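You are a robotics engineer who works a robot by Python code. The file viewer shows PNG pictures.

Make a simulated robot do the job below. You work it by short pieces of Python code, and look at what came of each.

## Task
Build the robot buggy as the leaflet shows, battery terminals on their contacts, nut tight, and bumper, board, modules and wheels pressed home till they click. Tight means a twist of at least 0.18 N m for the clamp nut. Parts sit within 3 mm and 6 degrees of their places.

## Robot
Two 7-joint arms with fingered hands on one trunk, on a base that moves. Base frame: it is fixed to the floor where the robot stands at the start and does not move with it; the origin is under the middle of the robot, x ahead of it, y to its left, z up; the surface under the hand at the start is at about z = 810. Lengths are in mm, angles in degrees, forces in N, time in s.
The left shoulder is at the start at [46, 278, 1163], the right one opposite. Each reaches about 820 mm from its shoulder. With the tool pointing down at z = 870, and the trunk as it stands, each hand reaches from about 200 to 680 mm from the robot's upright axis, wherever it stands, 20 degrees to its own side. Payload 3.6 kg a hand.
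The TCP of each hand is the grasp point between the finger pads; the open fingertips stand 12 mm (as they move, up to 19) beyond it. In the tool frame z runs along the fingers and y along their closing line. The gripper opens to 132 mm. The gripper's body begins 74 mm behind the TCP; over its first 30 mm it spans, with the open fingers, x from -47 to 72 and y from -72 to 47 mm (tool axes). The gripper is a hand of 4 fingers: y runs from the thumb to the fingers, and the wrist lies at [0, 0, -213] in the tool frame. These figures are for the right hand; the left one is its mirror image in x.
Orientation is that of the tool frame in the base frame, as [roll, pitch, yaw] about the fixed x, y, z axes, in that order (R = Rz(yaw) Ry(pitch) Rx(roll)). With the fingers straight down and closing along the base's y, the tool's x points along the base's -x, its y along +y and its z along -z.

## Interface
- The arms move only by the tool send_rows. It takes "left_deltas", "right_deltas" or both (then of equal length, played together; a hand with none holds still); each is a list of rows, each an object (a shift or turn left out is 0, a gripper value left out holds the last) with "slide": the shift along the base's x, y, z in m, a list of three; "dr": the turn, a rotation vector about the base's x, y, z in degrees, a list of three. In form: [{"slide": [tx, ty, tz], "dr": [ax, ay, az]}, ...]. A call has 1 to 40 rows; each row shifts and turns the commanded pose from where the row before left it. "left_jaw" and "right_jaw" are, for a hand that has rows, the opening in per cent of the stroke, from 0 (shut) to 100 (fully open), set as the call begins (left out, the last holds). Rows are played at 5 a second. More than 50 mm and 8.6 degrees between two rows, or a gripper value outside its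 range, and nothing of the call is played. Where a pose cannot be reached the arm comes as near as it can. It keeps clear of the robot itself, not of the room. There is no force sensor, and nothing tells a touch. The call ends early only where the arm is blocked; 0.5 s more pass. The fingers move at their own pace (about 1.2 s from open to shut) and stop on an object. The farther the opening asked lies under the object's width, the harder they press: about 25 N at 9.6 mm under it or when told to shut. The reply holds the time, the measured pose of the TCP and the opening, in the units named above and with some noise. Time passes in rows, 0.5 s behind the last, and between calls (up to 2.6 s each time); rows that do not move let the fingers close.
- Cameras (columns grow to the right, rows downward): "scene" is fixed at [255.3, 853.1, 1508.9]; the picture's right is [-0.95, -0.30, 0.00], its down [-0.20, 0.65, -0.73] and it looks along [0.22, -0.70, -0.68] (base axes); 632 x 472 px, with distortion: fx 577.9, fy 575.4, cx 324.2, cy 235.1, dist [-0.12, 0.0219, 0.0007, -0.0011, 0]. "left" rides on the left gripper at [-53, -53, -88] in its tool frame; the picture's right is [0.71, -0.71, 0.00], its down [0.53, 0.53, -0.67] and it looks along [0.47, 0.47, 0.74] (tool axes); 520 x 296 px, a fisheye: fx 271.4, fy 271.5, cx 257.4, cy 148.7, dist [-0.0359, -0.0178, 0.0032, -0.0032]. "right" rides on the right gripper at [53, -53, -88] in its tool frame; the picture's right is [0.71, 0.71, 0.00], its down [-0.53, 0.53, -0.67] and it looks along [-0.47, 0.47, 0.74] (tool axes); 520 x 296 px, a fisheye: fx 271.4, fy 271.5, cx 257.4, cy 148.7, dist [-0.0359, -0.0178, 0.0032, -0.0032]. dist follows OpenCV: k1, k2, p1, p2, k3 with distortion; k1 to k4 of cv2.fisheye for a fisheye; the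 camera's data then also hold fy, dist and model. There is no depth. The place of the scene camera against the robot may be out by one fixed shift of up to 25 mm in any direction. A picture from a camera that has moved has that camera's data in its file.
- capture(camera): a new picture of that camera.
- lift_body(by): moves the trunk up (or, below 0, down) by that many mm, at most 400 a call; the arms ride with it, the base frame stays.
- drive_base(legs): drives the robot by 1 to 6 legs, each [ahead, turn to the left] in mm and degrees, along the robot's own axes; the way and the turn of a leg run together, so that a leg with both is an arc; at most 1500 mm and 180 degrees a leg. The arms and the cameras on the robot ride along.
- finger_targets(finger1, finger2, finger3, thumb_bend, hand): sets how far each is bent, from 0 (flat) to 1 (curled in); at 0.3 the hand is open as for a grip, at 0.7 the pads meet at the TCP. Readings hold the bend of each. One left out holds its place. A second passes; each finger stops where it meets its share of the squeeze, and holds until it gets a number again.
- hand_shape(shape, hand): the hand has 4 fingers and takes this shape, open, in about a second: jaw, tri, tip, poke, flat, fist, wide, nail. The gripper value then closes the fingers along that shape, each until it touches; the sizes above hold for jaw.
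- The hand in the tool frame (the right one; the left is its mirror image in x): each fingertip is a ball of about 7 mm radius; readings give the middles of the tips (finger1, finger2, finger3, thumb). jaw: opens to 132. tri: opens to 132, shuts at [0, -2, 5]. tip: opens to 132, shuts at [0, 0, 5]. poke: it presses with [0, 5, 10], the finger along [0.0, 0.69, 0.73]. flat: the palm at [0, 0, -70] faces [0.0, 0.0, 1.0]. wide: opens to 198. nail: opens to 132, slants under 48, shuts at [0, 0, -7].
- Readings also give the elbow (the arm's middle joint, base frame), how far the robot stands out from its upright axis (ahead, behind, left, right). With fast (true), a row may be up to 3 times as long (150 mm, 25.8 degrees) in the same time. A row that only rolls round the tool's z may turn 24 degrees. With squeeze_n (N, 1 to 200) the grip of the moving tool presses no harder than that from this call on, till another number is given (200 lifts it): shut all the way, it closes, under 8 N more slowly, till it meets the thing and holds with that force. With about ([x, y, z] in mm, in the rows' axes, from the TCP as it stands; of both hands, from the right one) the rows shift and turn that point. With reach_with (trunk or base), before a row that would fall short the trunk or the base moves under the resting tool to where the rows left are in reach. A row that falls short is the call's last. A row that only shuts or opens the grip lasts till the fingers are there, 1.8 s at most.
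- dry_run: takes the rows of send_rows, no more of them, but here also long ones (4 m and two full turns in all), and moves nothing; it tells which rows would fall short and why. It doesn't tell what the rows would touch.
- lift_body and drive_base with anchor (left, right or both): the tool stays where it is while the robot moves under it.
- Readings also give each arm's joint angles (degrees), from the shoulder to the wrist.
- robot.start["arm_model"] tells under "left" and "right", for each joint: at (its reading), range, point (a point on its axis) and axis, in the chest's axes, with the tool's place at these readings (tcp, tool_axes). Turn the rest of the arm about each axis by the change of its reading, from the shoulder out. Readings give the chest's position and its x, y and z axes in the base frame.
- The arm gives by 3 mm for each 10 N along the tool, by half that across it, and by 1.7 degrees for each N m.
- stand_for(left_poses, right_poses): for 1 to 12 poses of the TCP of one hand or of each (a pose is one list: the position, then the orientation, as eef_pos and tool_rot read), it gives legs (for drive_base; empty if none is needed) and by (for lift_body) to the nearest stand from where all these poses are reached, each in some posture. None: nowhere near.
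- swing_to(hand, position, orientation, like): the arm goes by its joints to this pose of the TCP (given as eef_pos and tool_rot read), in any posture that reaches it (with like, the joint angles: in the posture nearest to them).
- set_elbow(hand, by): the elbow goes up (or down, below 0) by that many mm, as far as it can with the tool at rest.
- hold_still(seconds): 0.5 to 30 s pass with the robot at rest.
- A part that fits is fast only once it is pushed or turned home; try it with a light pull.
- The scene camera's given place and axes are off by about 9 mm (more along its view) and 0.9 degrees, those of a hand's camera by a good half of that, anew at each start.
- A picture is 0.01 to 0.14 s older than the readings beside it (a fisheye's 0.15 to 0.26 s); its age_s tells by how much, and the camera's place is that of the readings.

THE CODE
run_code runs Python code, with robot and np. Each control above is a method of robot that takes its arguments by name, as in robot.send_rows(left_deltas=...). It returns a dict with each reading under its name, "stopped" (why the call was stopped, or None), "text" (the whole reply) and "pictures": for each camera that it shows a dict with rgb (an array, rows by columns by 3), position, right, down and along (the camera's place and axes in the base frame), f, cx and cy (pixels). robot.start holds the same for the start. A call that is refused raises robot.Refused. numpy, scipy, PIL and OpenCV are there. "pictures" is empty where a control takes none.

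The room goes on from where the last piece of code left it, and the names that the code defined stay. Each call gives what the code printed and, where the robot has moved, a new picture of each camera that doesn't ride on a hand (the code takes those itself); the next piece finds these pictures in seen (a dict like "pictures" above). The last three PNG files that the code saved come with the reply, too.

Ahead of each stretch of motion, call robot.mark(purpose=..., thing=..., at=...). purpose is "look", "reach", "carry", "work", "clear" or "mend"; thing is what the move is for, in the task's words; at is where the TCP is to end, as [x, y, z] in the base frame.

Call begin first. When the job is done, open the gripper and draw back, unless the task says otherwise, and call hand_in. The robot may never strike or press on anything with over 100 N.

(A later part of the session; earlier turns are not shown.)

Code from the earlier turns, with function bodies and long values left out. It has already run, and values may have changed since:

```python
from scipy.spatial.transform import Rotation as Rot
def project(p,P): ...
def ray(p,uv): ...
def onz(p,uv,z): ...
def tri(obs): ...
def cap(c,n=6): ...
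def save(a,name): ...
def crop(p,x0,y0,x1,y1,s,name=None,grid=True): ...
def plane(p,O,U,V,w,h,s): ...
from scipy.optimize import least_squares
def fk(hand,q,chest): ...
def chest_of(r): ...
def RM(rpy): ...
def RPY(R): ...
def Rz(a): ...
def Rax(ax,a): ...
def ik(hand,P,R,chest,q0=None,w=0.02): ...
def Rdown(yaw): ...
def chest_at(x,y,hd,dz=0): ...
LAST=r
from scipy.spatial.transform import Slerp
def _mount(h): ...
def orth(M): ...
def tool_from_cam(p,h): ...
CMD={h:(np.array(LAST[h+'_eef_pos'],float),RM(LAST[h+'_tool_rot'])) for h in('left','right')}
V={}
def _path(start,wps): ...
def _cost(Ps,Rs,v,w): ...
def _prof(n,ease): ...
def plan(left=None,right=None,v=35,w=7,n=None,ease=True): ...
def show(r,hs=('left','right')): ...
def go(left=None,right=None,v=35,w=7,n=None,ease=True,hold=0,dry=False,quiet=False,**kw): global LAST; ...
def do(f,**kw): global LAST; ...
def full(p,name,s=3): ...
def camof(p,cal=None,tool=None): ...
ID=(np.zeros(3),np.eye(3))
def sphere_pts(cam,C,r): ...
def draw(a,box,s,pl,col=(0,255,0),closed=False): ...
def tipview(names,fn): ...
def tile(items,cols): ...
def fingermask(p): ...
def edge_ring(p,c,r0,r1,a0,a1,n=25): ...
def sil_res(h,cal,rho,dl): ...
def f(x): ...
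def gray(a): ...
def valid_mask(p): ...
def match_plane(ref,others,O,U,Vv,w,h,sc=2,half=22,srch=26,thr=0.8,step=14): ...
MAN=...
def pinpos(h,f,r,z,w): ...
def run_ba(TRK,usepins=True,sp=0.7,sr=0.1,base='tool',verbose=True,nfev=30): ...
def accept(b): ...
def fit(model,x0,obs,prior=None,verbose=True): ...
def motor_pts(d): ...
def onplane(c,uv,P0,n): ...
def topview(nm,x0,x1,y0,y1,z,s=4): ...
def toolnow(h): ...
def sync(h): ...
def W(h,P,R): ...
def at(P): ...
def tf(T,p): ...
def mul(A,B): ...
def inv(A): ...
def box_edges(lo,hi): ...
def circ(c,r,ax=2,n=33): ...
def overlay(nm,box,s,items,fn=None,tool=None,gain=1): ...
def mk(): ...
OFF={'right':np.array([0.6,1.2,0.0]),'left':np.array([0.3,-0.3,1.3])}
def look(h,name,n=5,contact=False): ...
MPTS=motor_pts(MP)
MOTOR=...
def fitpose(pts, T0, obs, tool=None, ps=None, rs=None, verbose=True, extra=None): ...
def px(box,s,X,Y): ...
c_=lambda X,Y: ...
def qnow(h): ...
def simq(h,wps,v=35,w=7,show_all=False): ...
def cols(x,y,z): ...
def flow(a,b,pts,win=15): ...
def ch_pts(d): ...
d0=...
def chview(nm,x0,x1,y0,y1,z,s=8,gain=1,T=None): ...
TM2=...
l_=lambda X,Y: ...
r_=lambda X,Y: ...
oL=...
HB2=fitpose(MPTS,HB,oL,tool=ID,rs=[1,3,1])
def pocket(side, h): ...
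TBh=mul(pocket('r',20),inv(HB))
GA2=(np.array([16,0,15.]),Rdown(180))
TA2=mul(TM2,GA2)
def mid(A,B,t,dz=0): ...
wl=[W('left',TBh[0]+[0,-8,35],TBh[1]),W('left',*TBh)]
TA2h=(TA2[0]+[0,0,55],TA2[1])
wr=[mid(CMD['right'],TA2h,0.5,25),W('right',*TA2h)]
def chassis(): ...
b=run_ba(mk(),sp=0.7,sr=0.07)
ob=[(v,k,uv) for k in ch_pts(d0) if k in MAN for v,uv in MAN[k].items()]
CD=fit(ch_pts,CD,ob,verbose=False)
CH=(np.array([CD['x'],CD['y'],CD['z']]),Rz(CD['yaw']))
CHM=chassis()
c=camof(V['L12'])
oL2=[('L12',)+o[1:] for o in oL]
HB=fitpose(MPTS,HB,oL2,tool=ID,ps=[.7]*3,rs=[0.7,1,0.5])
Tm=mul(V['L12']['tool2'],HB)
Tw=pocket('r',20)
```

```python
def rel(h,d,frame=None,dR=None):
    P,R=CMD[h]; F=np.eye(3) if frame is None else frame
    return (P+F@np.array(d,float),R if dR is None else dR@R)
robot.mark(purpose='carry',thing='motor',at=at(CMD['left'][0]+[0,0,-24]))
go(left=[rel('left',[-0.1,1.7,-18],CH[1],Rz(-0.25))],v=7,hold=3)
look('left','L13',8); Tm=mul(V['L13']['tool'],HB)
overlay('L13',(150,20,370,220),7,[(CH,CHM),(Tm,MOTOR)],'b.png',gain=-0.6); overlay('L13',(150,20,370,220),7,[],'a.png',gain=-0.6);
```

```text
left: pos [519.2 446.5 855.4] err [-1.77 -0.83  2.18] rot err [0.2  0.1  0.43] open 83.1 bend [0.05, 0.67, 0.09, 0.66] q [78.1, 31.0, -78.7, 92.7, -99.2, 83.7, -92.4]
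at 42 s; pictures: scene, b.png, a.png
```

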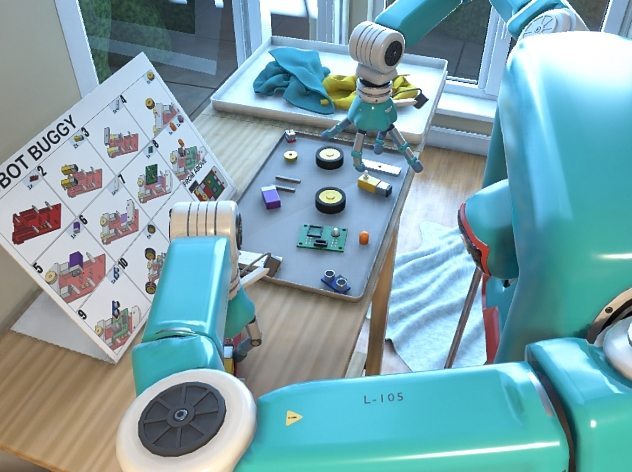

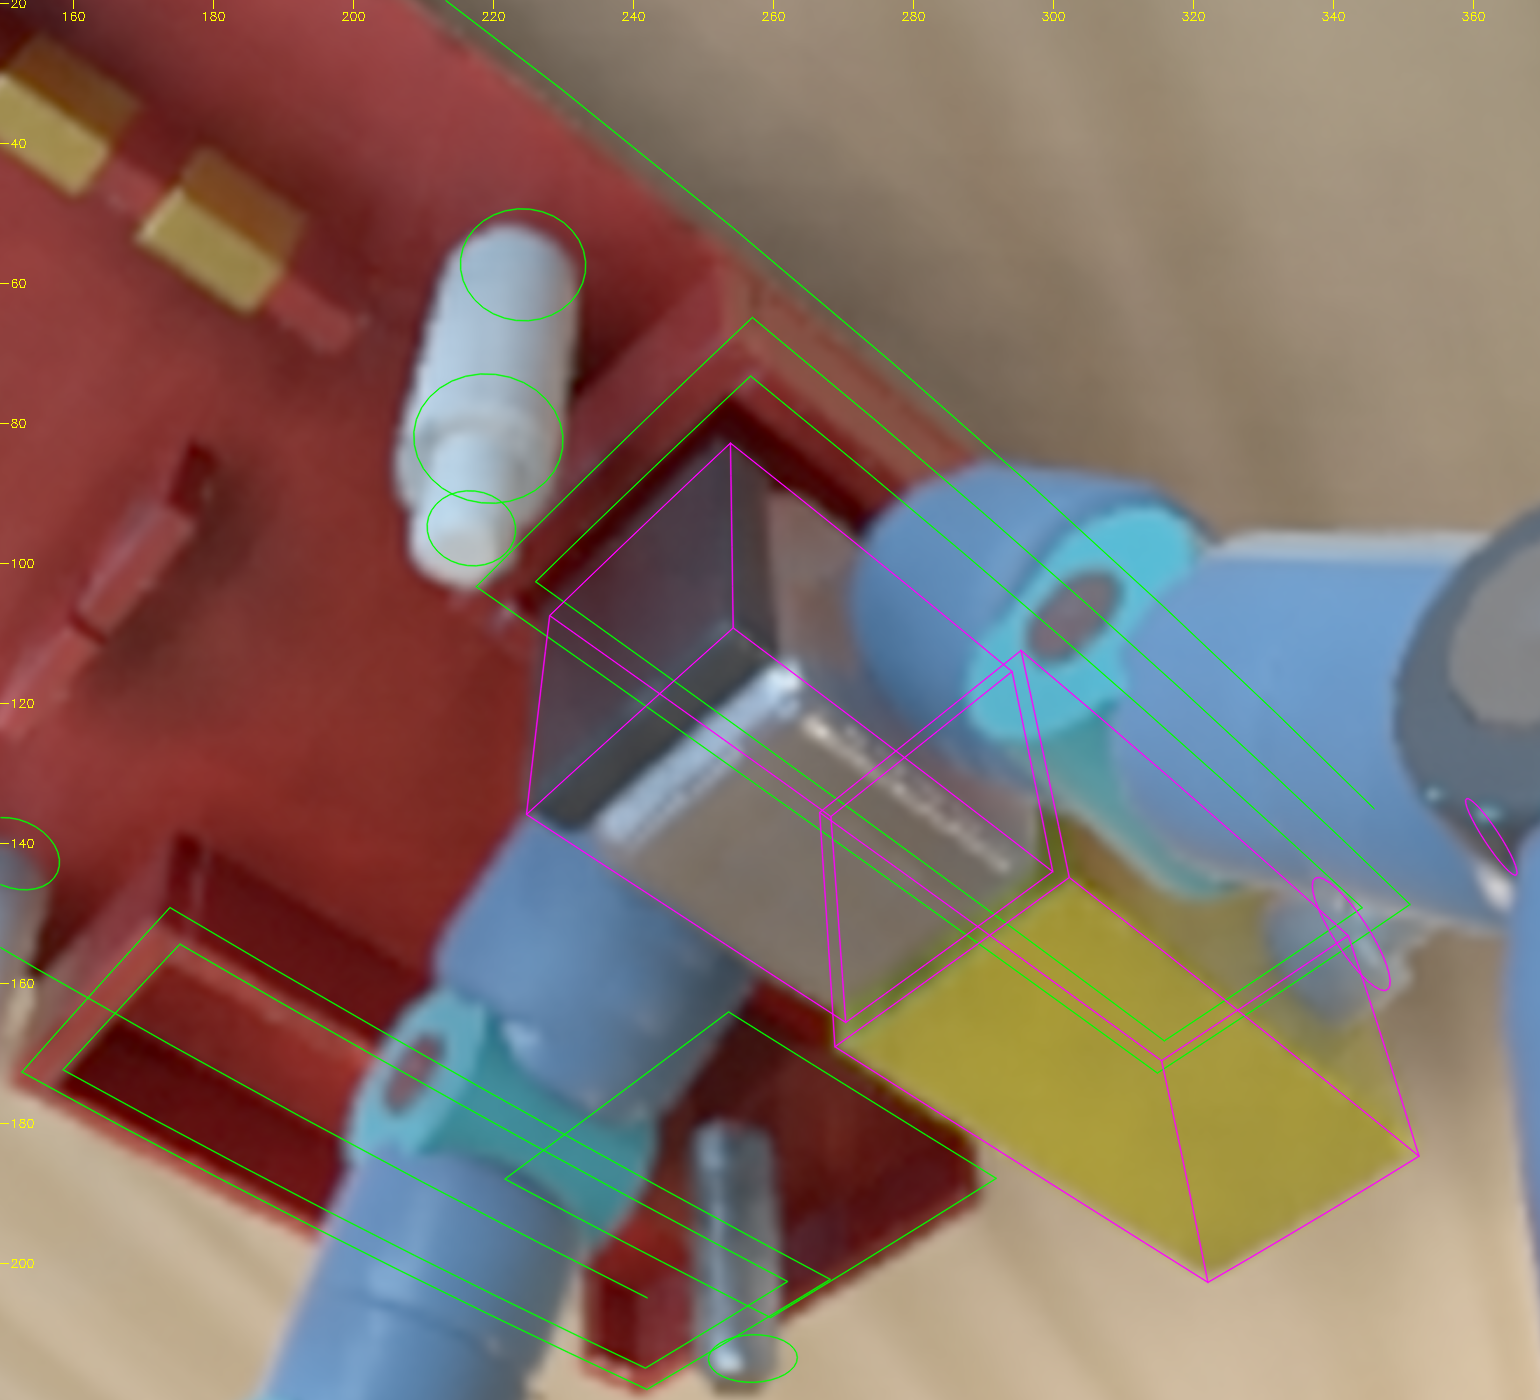

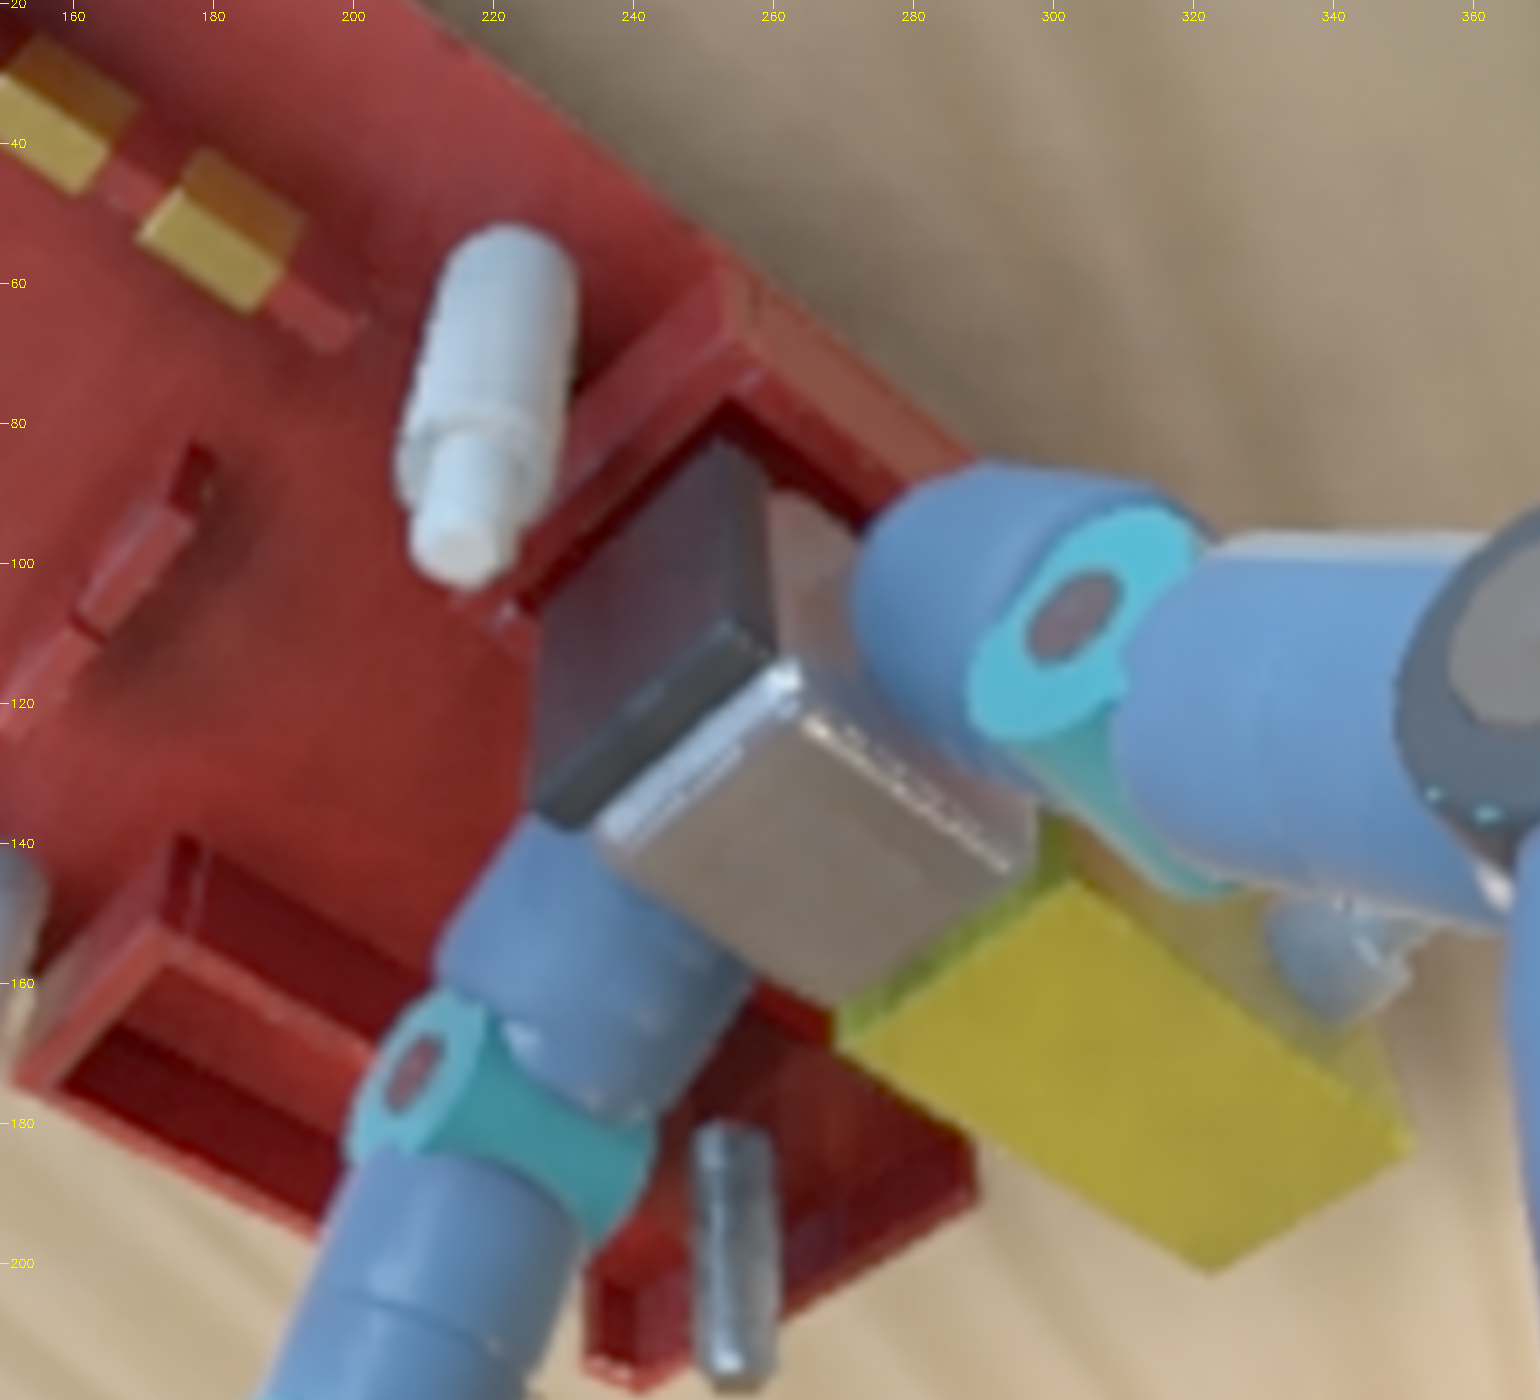

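```python
CP={k:tf(inv(CH),v) for k,v in ch_pts(CD).items()}
ph=CD['ph']
for s_,n in((1,'l'),(-1,'r')):
    CP[n+'FO']=np.array([-89.3,s_*41.4,ph]); CP[n+'FI']=np.array([-89.3,s_*21.7,ph]); CP[n+'RO']=np.array([-153.5,s_*41.4,ph]); CP[n+'RI']=np.array([-153.5,s_*21.7,ph])
def locate(nm,obs,ps=(1.5,1.5,0.8),rs=0.12,pts=None,T=None):
    # the hand's true pose from chassis points
    pts=CP if pts is None else pts; T=CH if T is None else T
    p=V[nm]; P,R=p['tool']
    def t(x): return (P+x[:3],Rot.from_rotvec(np.radians(x[3:])).as_matrix()@R)
    def f(x):
        c=camof(p,tool=t(x)); return np.r_[np.concatenate([(project(c,tf(T,pts[k]))-np.array(uv))/0.7 for k,uv in obs.items()]),x[:3]/np.array(ps),x[3:]/rs]
    s=least_squares(f,np.zeros(6),loss='soft_l1',f_scale=1.5); p['tool2']=t(s.x)
    print(nm,'shift',s.x,'true-cmd',p['tool2'][0]-p['cmd'],'cam-cmd',p['camtool'][0]-p['cmd'],'read-cmd',p['read'][0]-p['cmd'],'res',{k:np.round(s.fun[2*i:2*i+2]*.7,1).tolist() for i,k in enumerate(obs)})
    return p['tool2']
locate('L12',dict(FR=(128.1,13.1),RR=(217.8,76.2),RL=(144.1,162.1),stud=(252.9,186.9),lfo=(157.8,153.5),lro=(240.6,198.8),rFO=(252.4,60.2),rFI=(225.2,86.9),lFO=(163.4,153.2),lFI=(178.4,135.9)))
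t=locate('L13',dict(RR=(215.2,97.8),stud=(254.2,215.5),lfo=(151.2,174.5),lro=(240.9,218.8),rFO=(253.5,76.4),lFO=(157.6,174.5),lFI=(174.1,156.2),rfo=(254.9,67.4)))
def report(Tm,side):
    Tw=pocket(side,0); print('motor - pocket (chassis axes)',CH[1].T@(tf(Tm,[31.2,0,9.25])-tf(Tw,[31.2,0,9.25])),np.degrees(Rot.from_matrix(CH[1].T@Tm[1]@Tw[1].T@CH[1]).as_rotvec()))
report(mul(V['L12']['tool2'],HB),'r'); report(mul(t,HB),'r')
```

```text
L12 shift [-1.13 -0.24 -0.21 -0.01  0.03  0.  ] true-cmd [-0.75 -0.84  1.29] cam-cmd [ 0.65 -1.51  2.09] read-cmd [-0.02  0.47  0.88] res {'FR': [-0.2, 0.3], 'RR': [-0.2, 0.2], 'RL': [-0.6, -0.3], 'stud': [0.2, 0.1], 'lfo': [0.1, 0.2], 'lro': [-0.4, 0.2], 'rFO': [-0.0, -0.0], 'rFI': [0.4, -0.4], 'lFO': [0.0, -0.0], 'lFI': [0.9, -0.5]}
L13 shift [-1.3  -0.57 -0.24 -0.02  0.04  0.01] true-cmd [-1.2  -0.94  1.15] cam-cmd [-0.48 -0.58  1.65] read-cmd [-1.77 -0.83  2.18] res {'RR': [-0.9, 0.6], 'stud': [0.9, -0.1], 'lfo': [0.4, -0.3], 'lro': [-0.2, 0.3], 'rFO': [0.8, -0.4], 'lFO': [-0.1, -0.7], 'lFI': [-0.2, 0.0], 'rfo': [-0.3, 0.2]}
motor - pocket (chassis axes) [ 0.2  -1.6  20.09] [0.03 0.36 0.26]
motor - pocket (chassis axes) [ 0.03 -0.38  1.96] [-0.07  0.4   0.29]
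at 42 s; pictures: none, as the robot has not moved
```

```python
go(left=[rel('left',[0,0.5,-1],CH[1]),rel('left',[0,0.5,-6.3],CH[1])],v=2.5,ease=False,hold=3); print(LAST['left_fingertips'])
look('left','L14',8); OFF['left']=np.array([-1,-0.9,1.2]); V['L14']['tool']=(V['L14']['cmd']+OFF['left'],V['L14']['tool'][1]); Tm=mul(V['L14']['tool'],HB)
overlay('L14',(150,20,370,235),7,[(CH,CHM),(Tm,MOTOR)],'b.png',gain=-0.6);
```

```text
left: pos [521.2 446.6 849.3] err [-0.24 -0.91  2.38] rot err [0.23 0.01 0.43] open 83.1 bend [0.05, 0.67, 0.09, 0.66] q [77.7, 30.6, -79.0, 92.1, -99.7, 83.2, -92.6]
[[-96.9, -0.4, -10.1], [-0.7, 13.3, 4.4], [93.5, 0.5, -8.7], [0.0, -12.1, 3.7]]
at 43 s; pictures: scene, b.png
```

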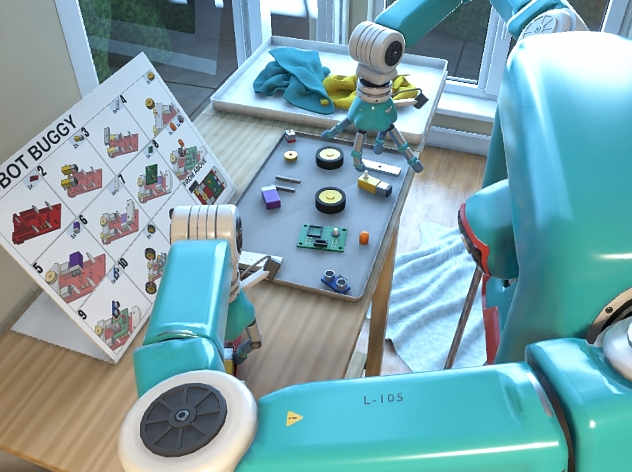

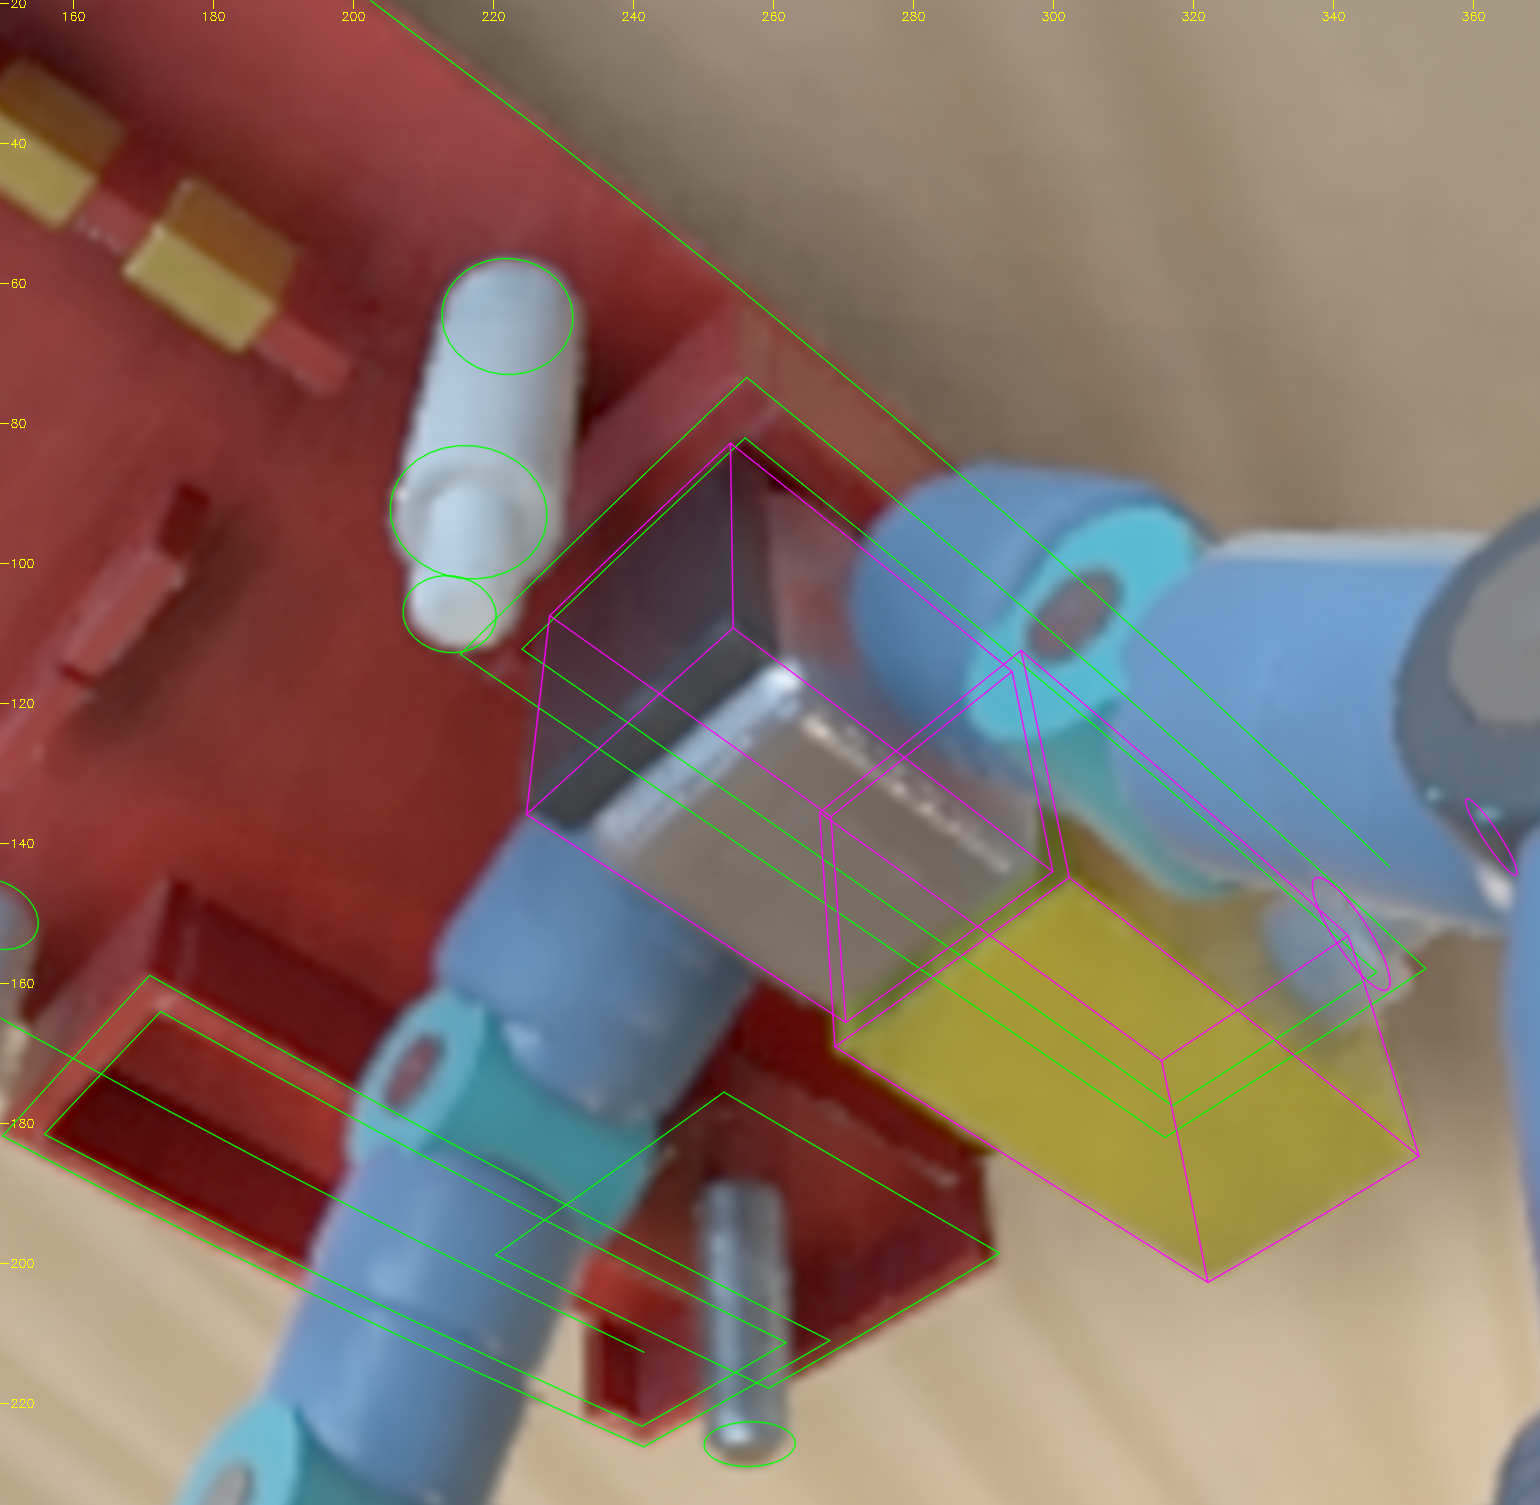

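```python
go(left=[rel('left',[0,0,-1.6])],n=1,hold=1)
robot.mark(purpose='clear',thing='motor',at=at(CMD['left'][0]+[0,0,45]))
do(robot.finger_targets,finger2=0.6,thumb_bend=0.6,hand='left'); print(LAST['left_fingertips'])
go(left=[rel('left',[0,0,45])],v=15,hold=3); print(LAST['left_fingertips'])
look('left','L15',8)
seat=lambda side: pocket(side,-12)
overlay('L15',(130,0,380,200),6,[(CH,CHM),(seat('r'),MOTOR)],'b.png',gain=-0.6);
crop(V['R11'],200,0,340,120,8,'a.png');
```

```text
left: pos [521.5 446.5 848.9] err [ 0.06 -1.01  3.58] rot err [0.11 0.07 0.43] open 83.1 bend [0.05, 0.67, 0.09, 0.66] q [77.7, 30.6, -79.1, 92.0, -99.8, 83.1, -92.6]
[[-96.9, -0.4, -10.1], [0.7, 23.7, 5.2], [98.6, -0.4, -10.9], [0.0, -22.6, 4.8]]
left: pos [520.5 448.  891.9] err [-0.94  0.49  1.58] rot err [ 0.27 -0.09  0.43] open 85.3 bend [0.05, 0.6, 0.02, 0.59] q [81.2, 32.7, -76.3, 94.5, -95.8, 86.7, -92.0]
[[-96.9, -0.4, -10.1], [0.7, 23.7, 5.2], [98.6, -0.4, -10.9], [0.0, -22.6, 4.8]]
at 46 s; pictures: scene, b.png, a.png
```

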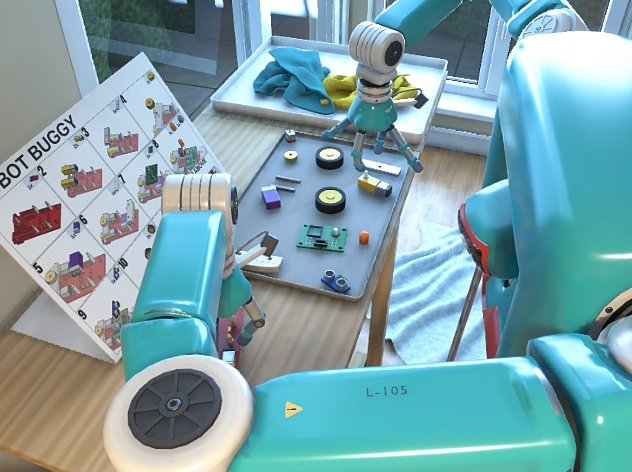

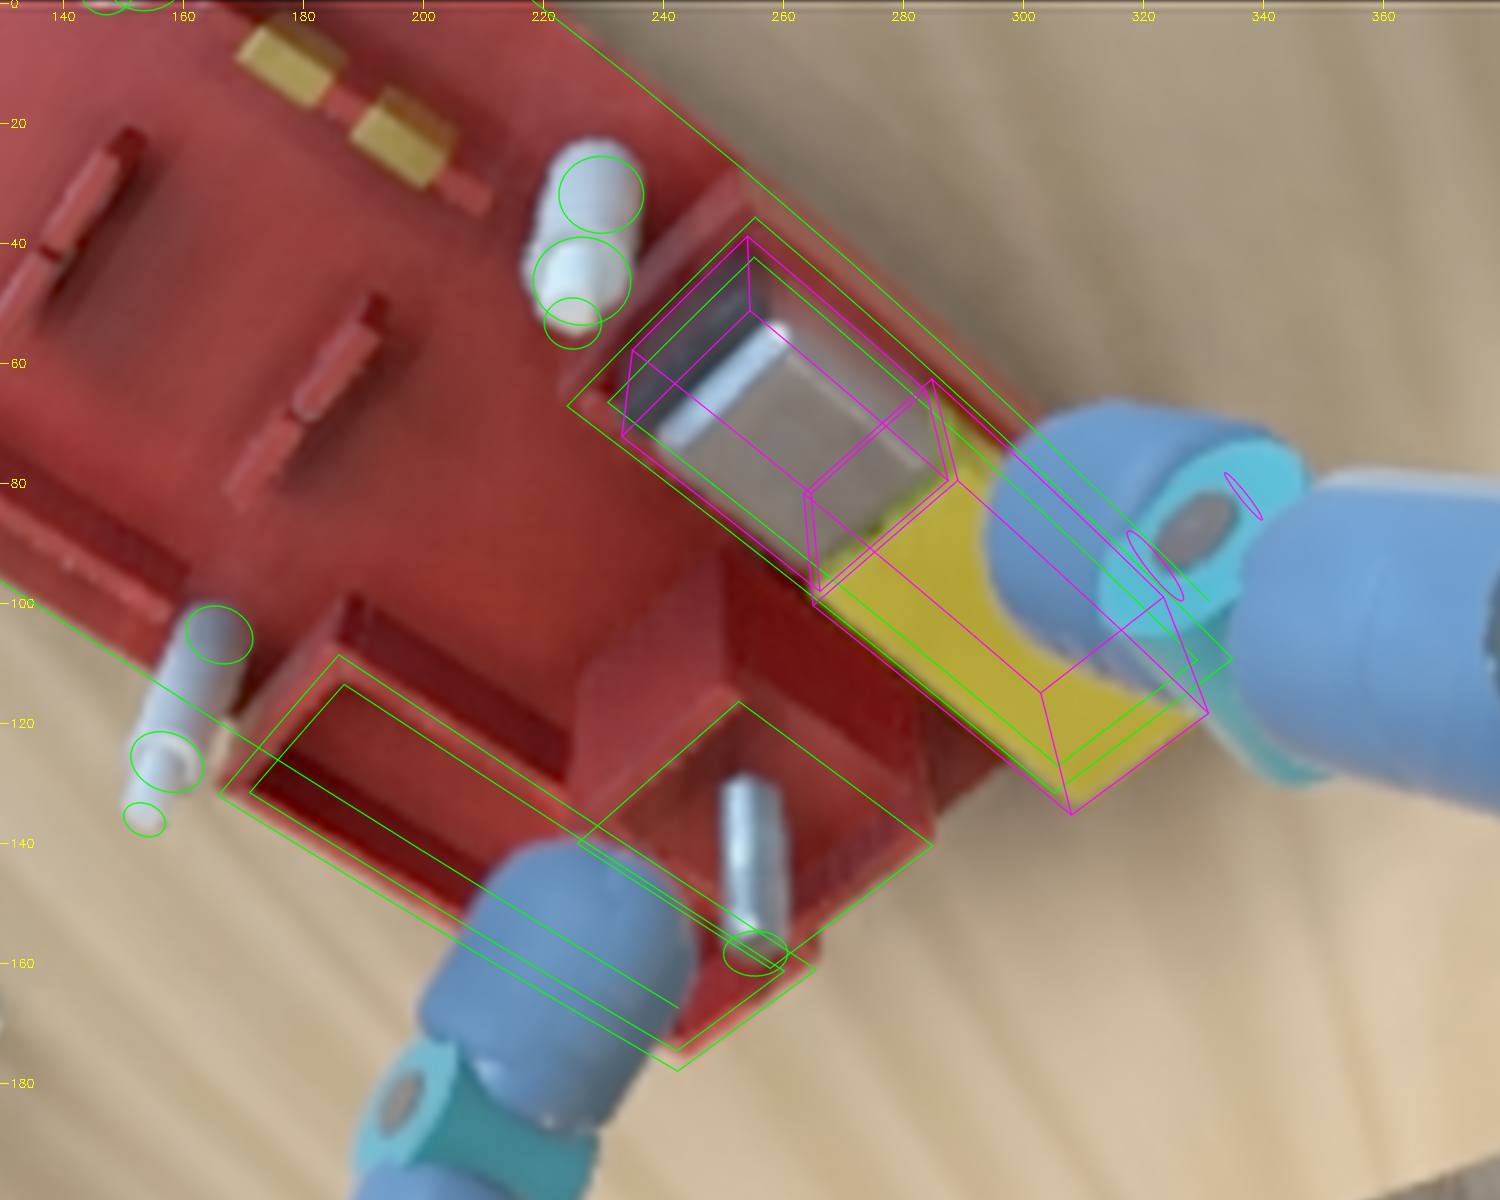

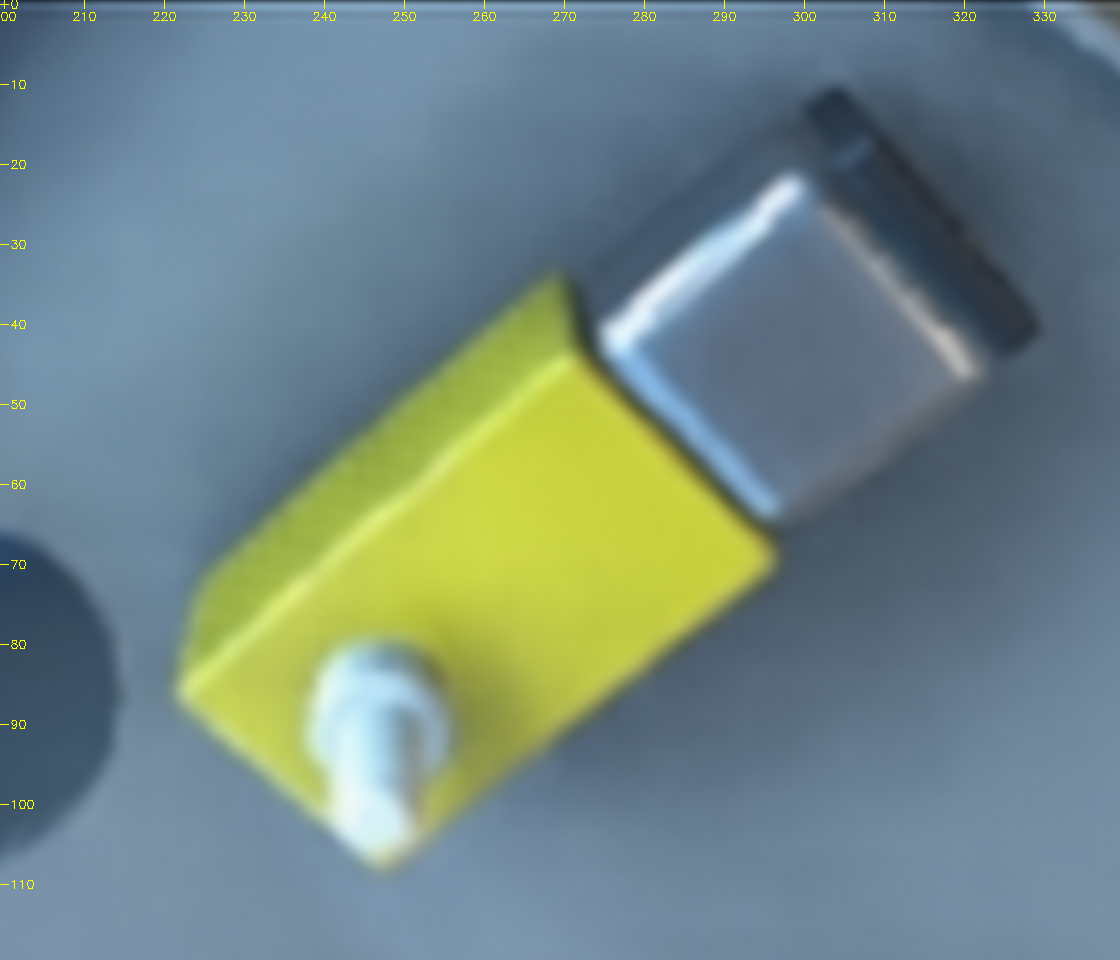

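```python
TM2=fitpose(MPTS,TM2,[('R11','rt+',(221.8,86)),('R11','rt-',(247.4,108.8)),('R11','ft+',(271,44.3)),('R11','ft-',(297,69.8)),('R11','fb+',(269.5,33.3)),('R11','rb+',(224.9,71.6)),('R11','sh',(246,103.3)),('S1','sh',(365.7,170.7)),('S1','rt-',(357.3,179.3)),('S1','ft-',(375.5,185.5))],rs=[.1,.1,30],ps=[5,5,0.7])
GA2=(np.array([16,0,16.]),Rdown(180)); TA2=mul(TM2,GA2); print(TA2[0],RPY(TA2[1]))
# hand-over for the left pocket: the left hand comes from the motor's -y side
RB2=cols([1,0,0],[0,0,-1],[0,1,0]); print(np.linalg.det(RB2))
GB2=(np.array([49.5,-3.0,9.25])-RB2@[0,0,4],RB2)
TH2=(np.array([535,345,940.]),Rax([1,0,0],65)@Rz(180))
TBp=mul(TH2,(GB2[0]+[0,-45,0],RB2)); print(TBp[0],RPY(TBp[1]))
robot.mark(purpose='reach',thing='motor',at=at(TA2[0]))
go(right=[W('right',TA2[0]+[0,0,25],TA2[1]),W('right',*TA2)],left=[W('left',*mid(CMD['left'],TBp,0.5,15))],v=15,hold=1)
do(robot.finger_targets,finger1=0,finger3=0,finger2=0.72,thumb_bend=0.72,hand='right'); print(LAST['right_fingertips'],LAST['right_bend'])
do(robot.hold_still,seconds=0.5); print(LAST['right_fingertips'],LAST['right_bend'])
look('right','R12'); overlay('R12',(0,0,520,296),3,[(TM2,MOTOR)],'b.png');
```

```text
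d [ 0.03  0.2   0.25  0.    0.02 -1.85] +- [0.27 0.26 0.5  0.1  0.1  0.5 ]
res [('rt+', [-0.3, 0.2]), ('rt-', [0.2, -0.3]), ('ft+', [-0.1, -0.5]), ('ft-', [-0.4, 0.8]), ('fb+', [-0.0, 0.3]), ('rb+', [-0.2, 0.7]), ('sh', [1.3, -1.9]), ('sh', [0.2, 0.2]), ('rt-', [0.2, -0.6]), ('ft-', [-0.6, 0.1])]
[454.07 -16.73 830.52] [-180.     -0.02  164.4 ]
1.0
[485.5  358.59 991.04] [-155.    0.  180.]
left: pos [504.2 404.  955.8] err [-0.27  0.05  1.32] rot err [ 0.4   0.14 -0.12] open 85.3 bend [0.05, 0.6, 0.02, 0.59] q [81.9, 33.9, -66.9, 96.3, -85.1, 85.3, -57.4]
right: pos [453.6 -17.9 830.8] err [0.13 0.03 0.28] rot err [0.12 0.05 0.2 ] open 47.6 bend [0.05, 0.56, 0.05, 0.56] q [39.7, 87.9, -61.7, 131.6, 73.8, -69.8, -9.4]
[[99.7, -0.2, -13.1], [-0.5, 29.3, 10.9], [-97.5, -0.8, -9.6], [-0.1, 1.8, 1.3]] [0.0, 0.54, 0.02, 0.73]
[[99.7, -0.2, -13.1], [0.2, 30.0, 10.6], [-97.5, -0.8, -9.6], [0.0, 2.3, -0.5]] [0.0, 0.54, 0.02, 0.77]
at 50 s; pictures: scene, b.png
```

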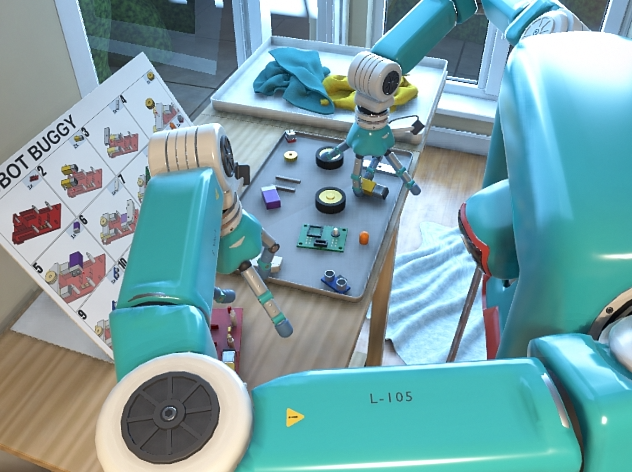

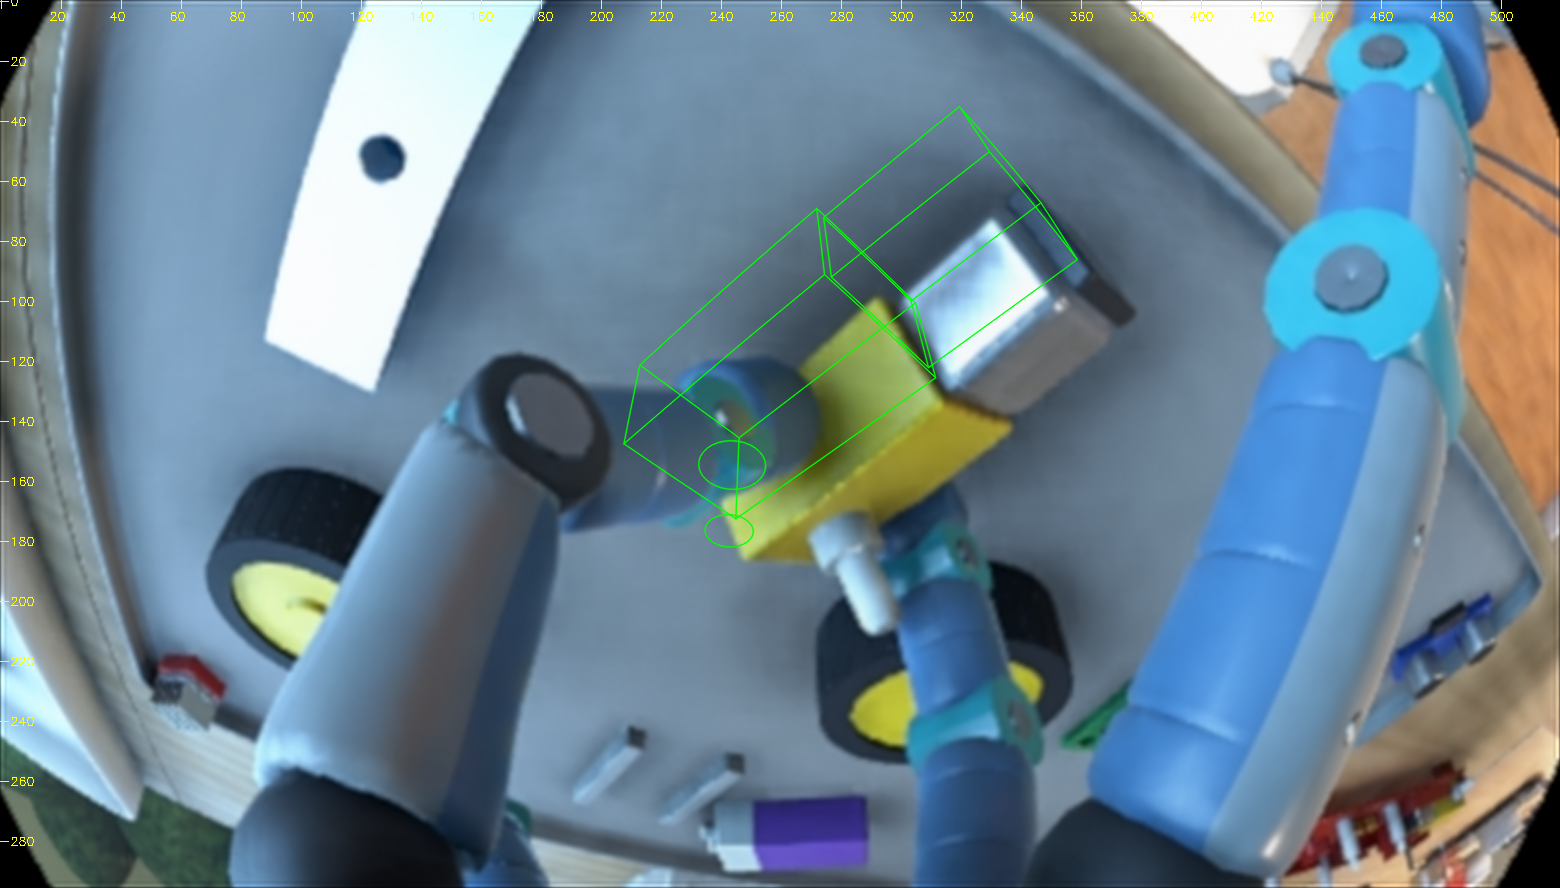

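```python
robot.mark(purpose='mend',thing='motor',at=at(CMD['right'][0]))
go(right=[rel('right',[0,7,0],CMD['right'][1])],n=2,hold=4,right_jaw=42); print(LAST['right_fingertips'],LAST['right_shape'])
look('right','R13'); overlay('R13',(0,0,520,296),3,[(TM2,MOTOR)],'b.png'); crop(V['R13'],190,30,380,210,7,'a.png');
```

```text
right: pos [456.6 -11.5 829.6] err [ 1.25 -0.31 -0.92] rot err [0.15 0.15 0.3 ] open 56.3 bend [0.04, 0.53, 0.05, 0.53] q [40.3, 86.6, -61.6, 131.3, 73.8, -70.8, -8.6]
[[97.1, -0.7, -10.1], [-0.3, 35.3, 5.3], [-97.5, -0.8, -9.6], [0.1, -33.6, 5.1]] tip
at 52 s; pictures: scene, b.png, a.png
```

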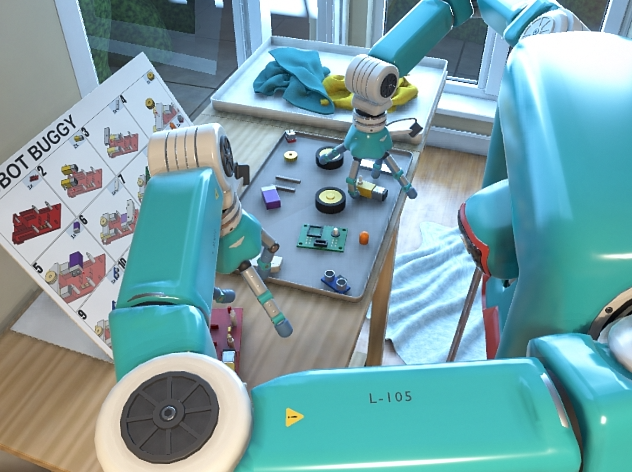

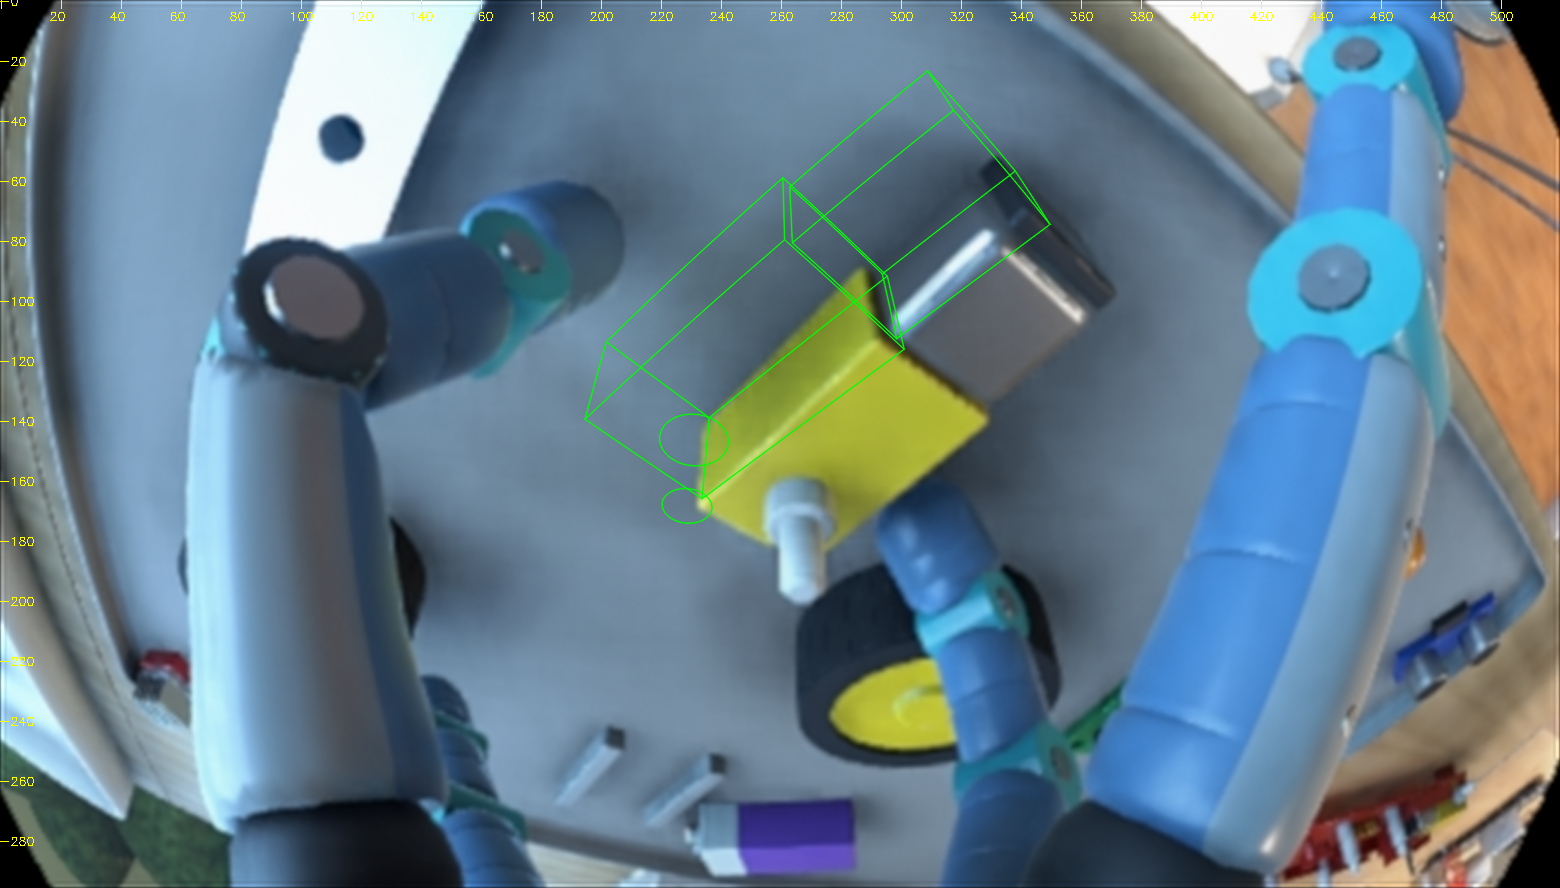

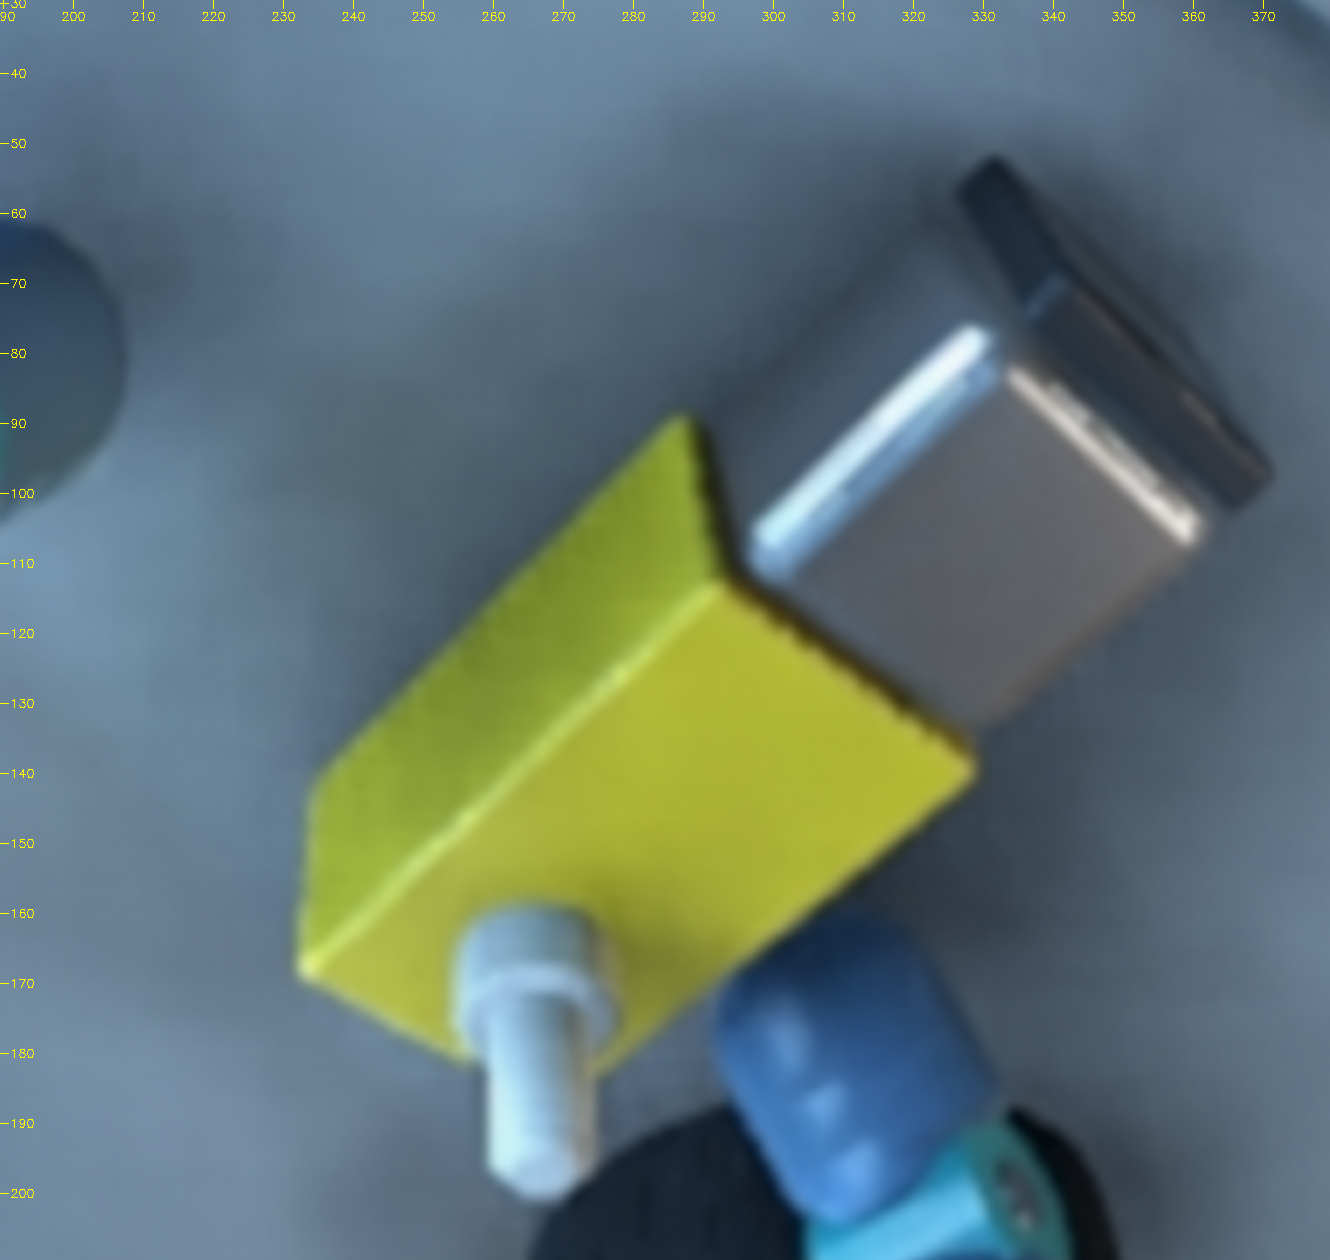

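```python
c_=lambda X,Y: px((190,30),7,X,Y)
TM2=fitpose(MPTS,(TM2[0]+[5,20,0],TM2[1]),[('R13','rt+',c_(295,972)),('R13','ft+',c_(725,580)),('R13','ft-',c_(980,768)),('R13','fb+',c_(684,408)),('R13','rb+',c_(312,790)),('R13','sh',c_(541,1165))],rs=[.1,.1,30],ps=[25,25,0.5])
RA2=Rax([0,1,0],-2)@Rdown(180)
GA2=(np.array([18,0,12.])-RA2@[0,0,4],RA2); TA2=mul(TM2,GA2); print(TA2[0],RPY(TA2[1]),tf(TA2,[[76,0,4],[-76,0,4]]))
go(right=[W('right',*TA2)],v=6,hold=1)
go(right=[CMD['right']],n=1,hold=1,right_jaw=0,squeeze_n=25); print(LAST['right_fingertips'])
robot.mark(purpose='carry',thing='motor',at=[520,330,945])
go(right=[rel('right',[0,0,12]),rel('right',[8,25,60])],v=15,hold=2); print(LAST['right_fingertips'])
look('right','R14'); overlay('R14',(190,30,380,210),7,[(mul(V['R14']['tool'],inv(GA2)),MOTOR)],'a.png');
```

```text
d [ 0.49  0.69  1.01 -0.01 -0.01  6.22] +- [0.37 0.33 0.52 0.1  0.1  0.55]
res [('rt+', [0.2, -0.1]), ('ft+', [-1.4, 0.1]), ('ft-', [-0.1, 1.4]), ('fb+', [-0.1, 0.3]), ('rb+', [0.3, -1.4]), ('sh', [0.9, -0.8])]
[457.35   2.57 831.53] [-179.99   -2.01  170.63] [[382.27  14.96 830.2 ]
 [532.15  -9.77 824.87]]
right: pos [457.1   2.1 832.5] err [0.35 0.73 0.97] rot err [0.05 0.28 0.27] open 55.6 bend [0.04, 0.53, 0.05, 0.53] q [42.3, 83.8, -61.9, 130.2, 75.9, -73.4, -14.1]
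right: pos [457.1   2.3 832.4] err [0.35 0.93 0.87] rot err [0.05 0.28 0.27] open 18.5 bend [0.17, 0.65, 0.18, 0.65] q [42.3, 83.8, -61.9, 130.2, 75.9, -73.5, -14.1]
[[85.1, -0.2, -0.9], [-0.4, 15.7, 4.9], [-85.6, 0.8, -0.9], [-0.3, -12.7, 5.1]]
right: pos [466.5  27.3 891.9] err [1.75 0.93 0.37] rot err [0.05 0.28 0.27] open 18.5 bend [0.19, 0.65, 0.28, 0.65] q [51.3, 83.4, -58.8, 132.4, 84.8, -80.6, -10.9]
[[83.5, 0.1, 1.0], [-0.4, 15.7, 4.9], [-74.9, -0.2, 3.3], [-0.3, -12.7, 5.1]]
at 58 s; pictures: scene, a.png
```

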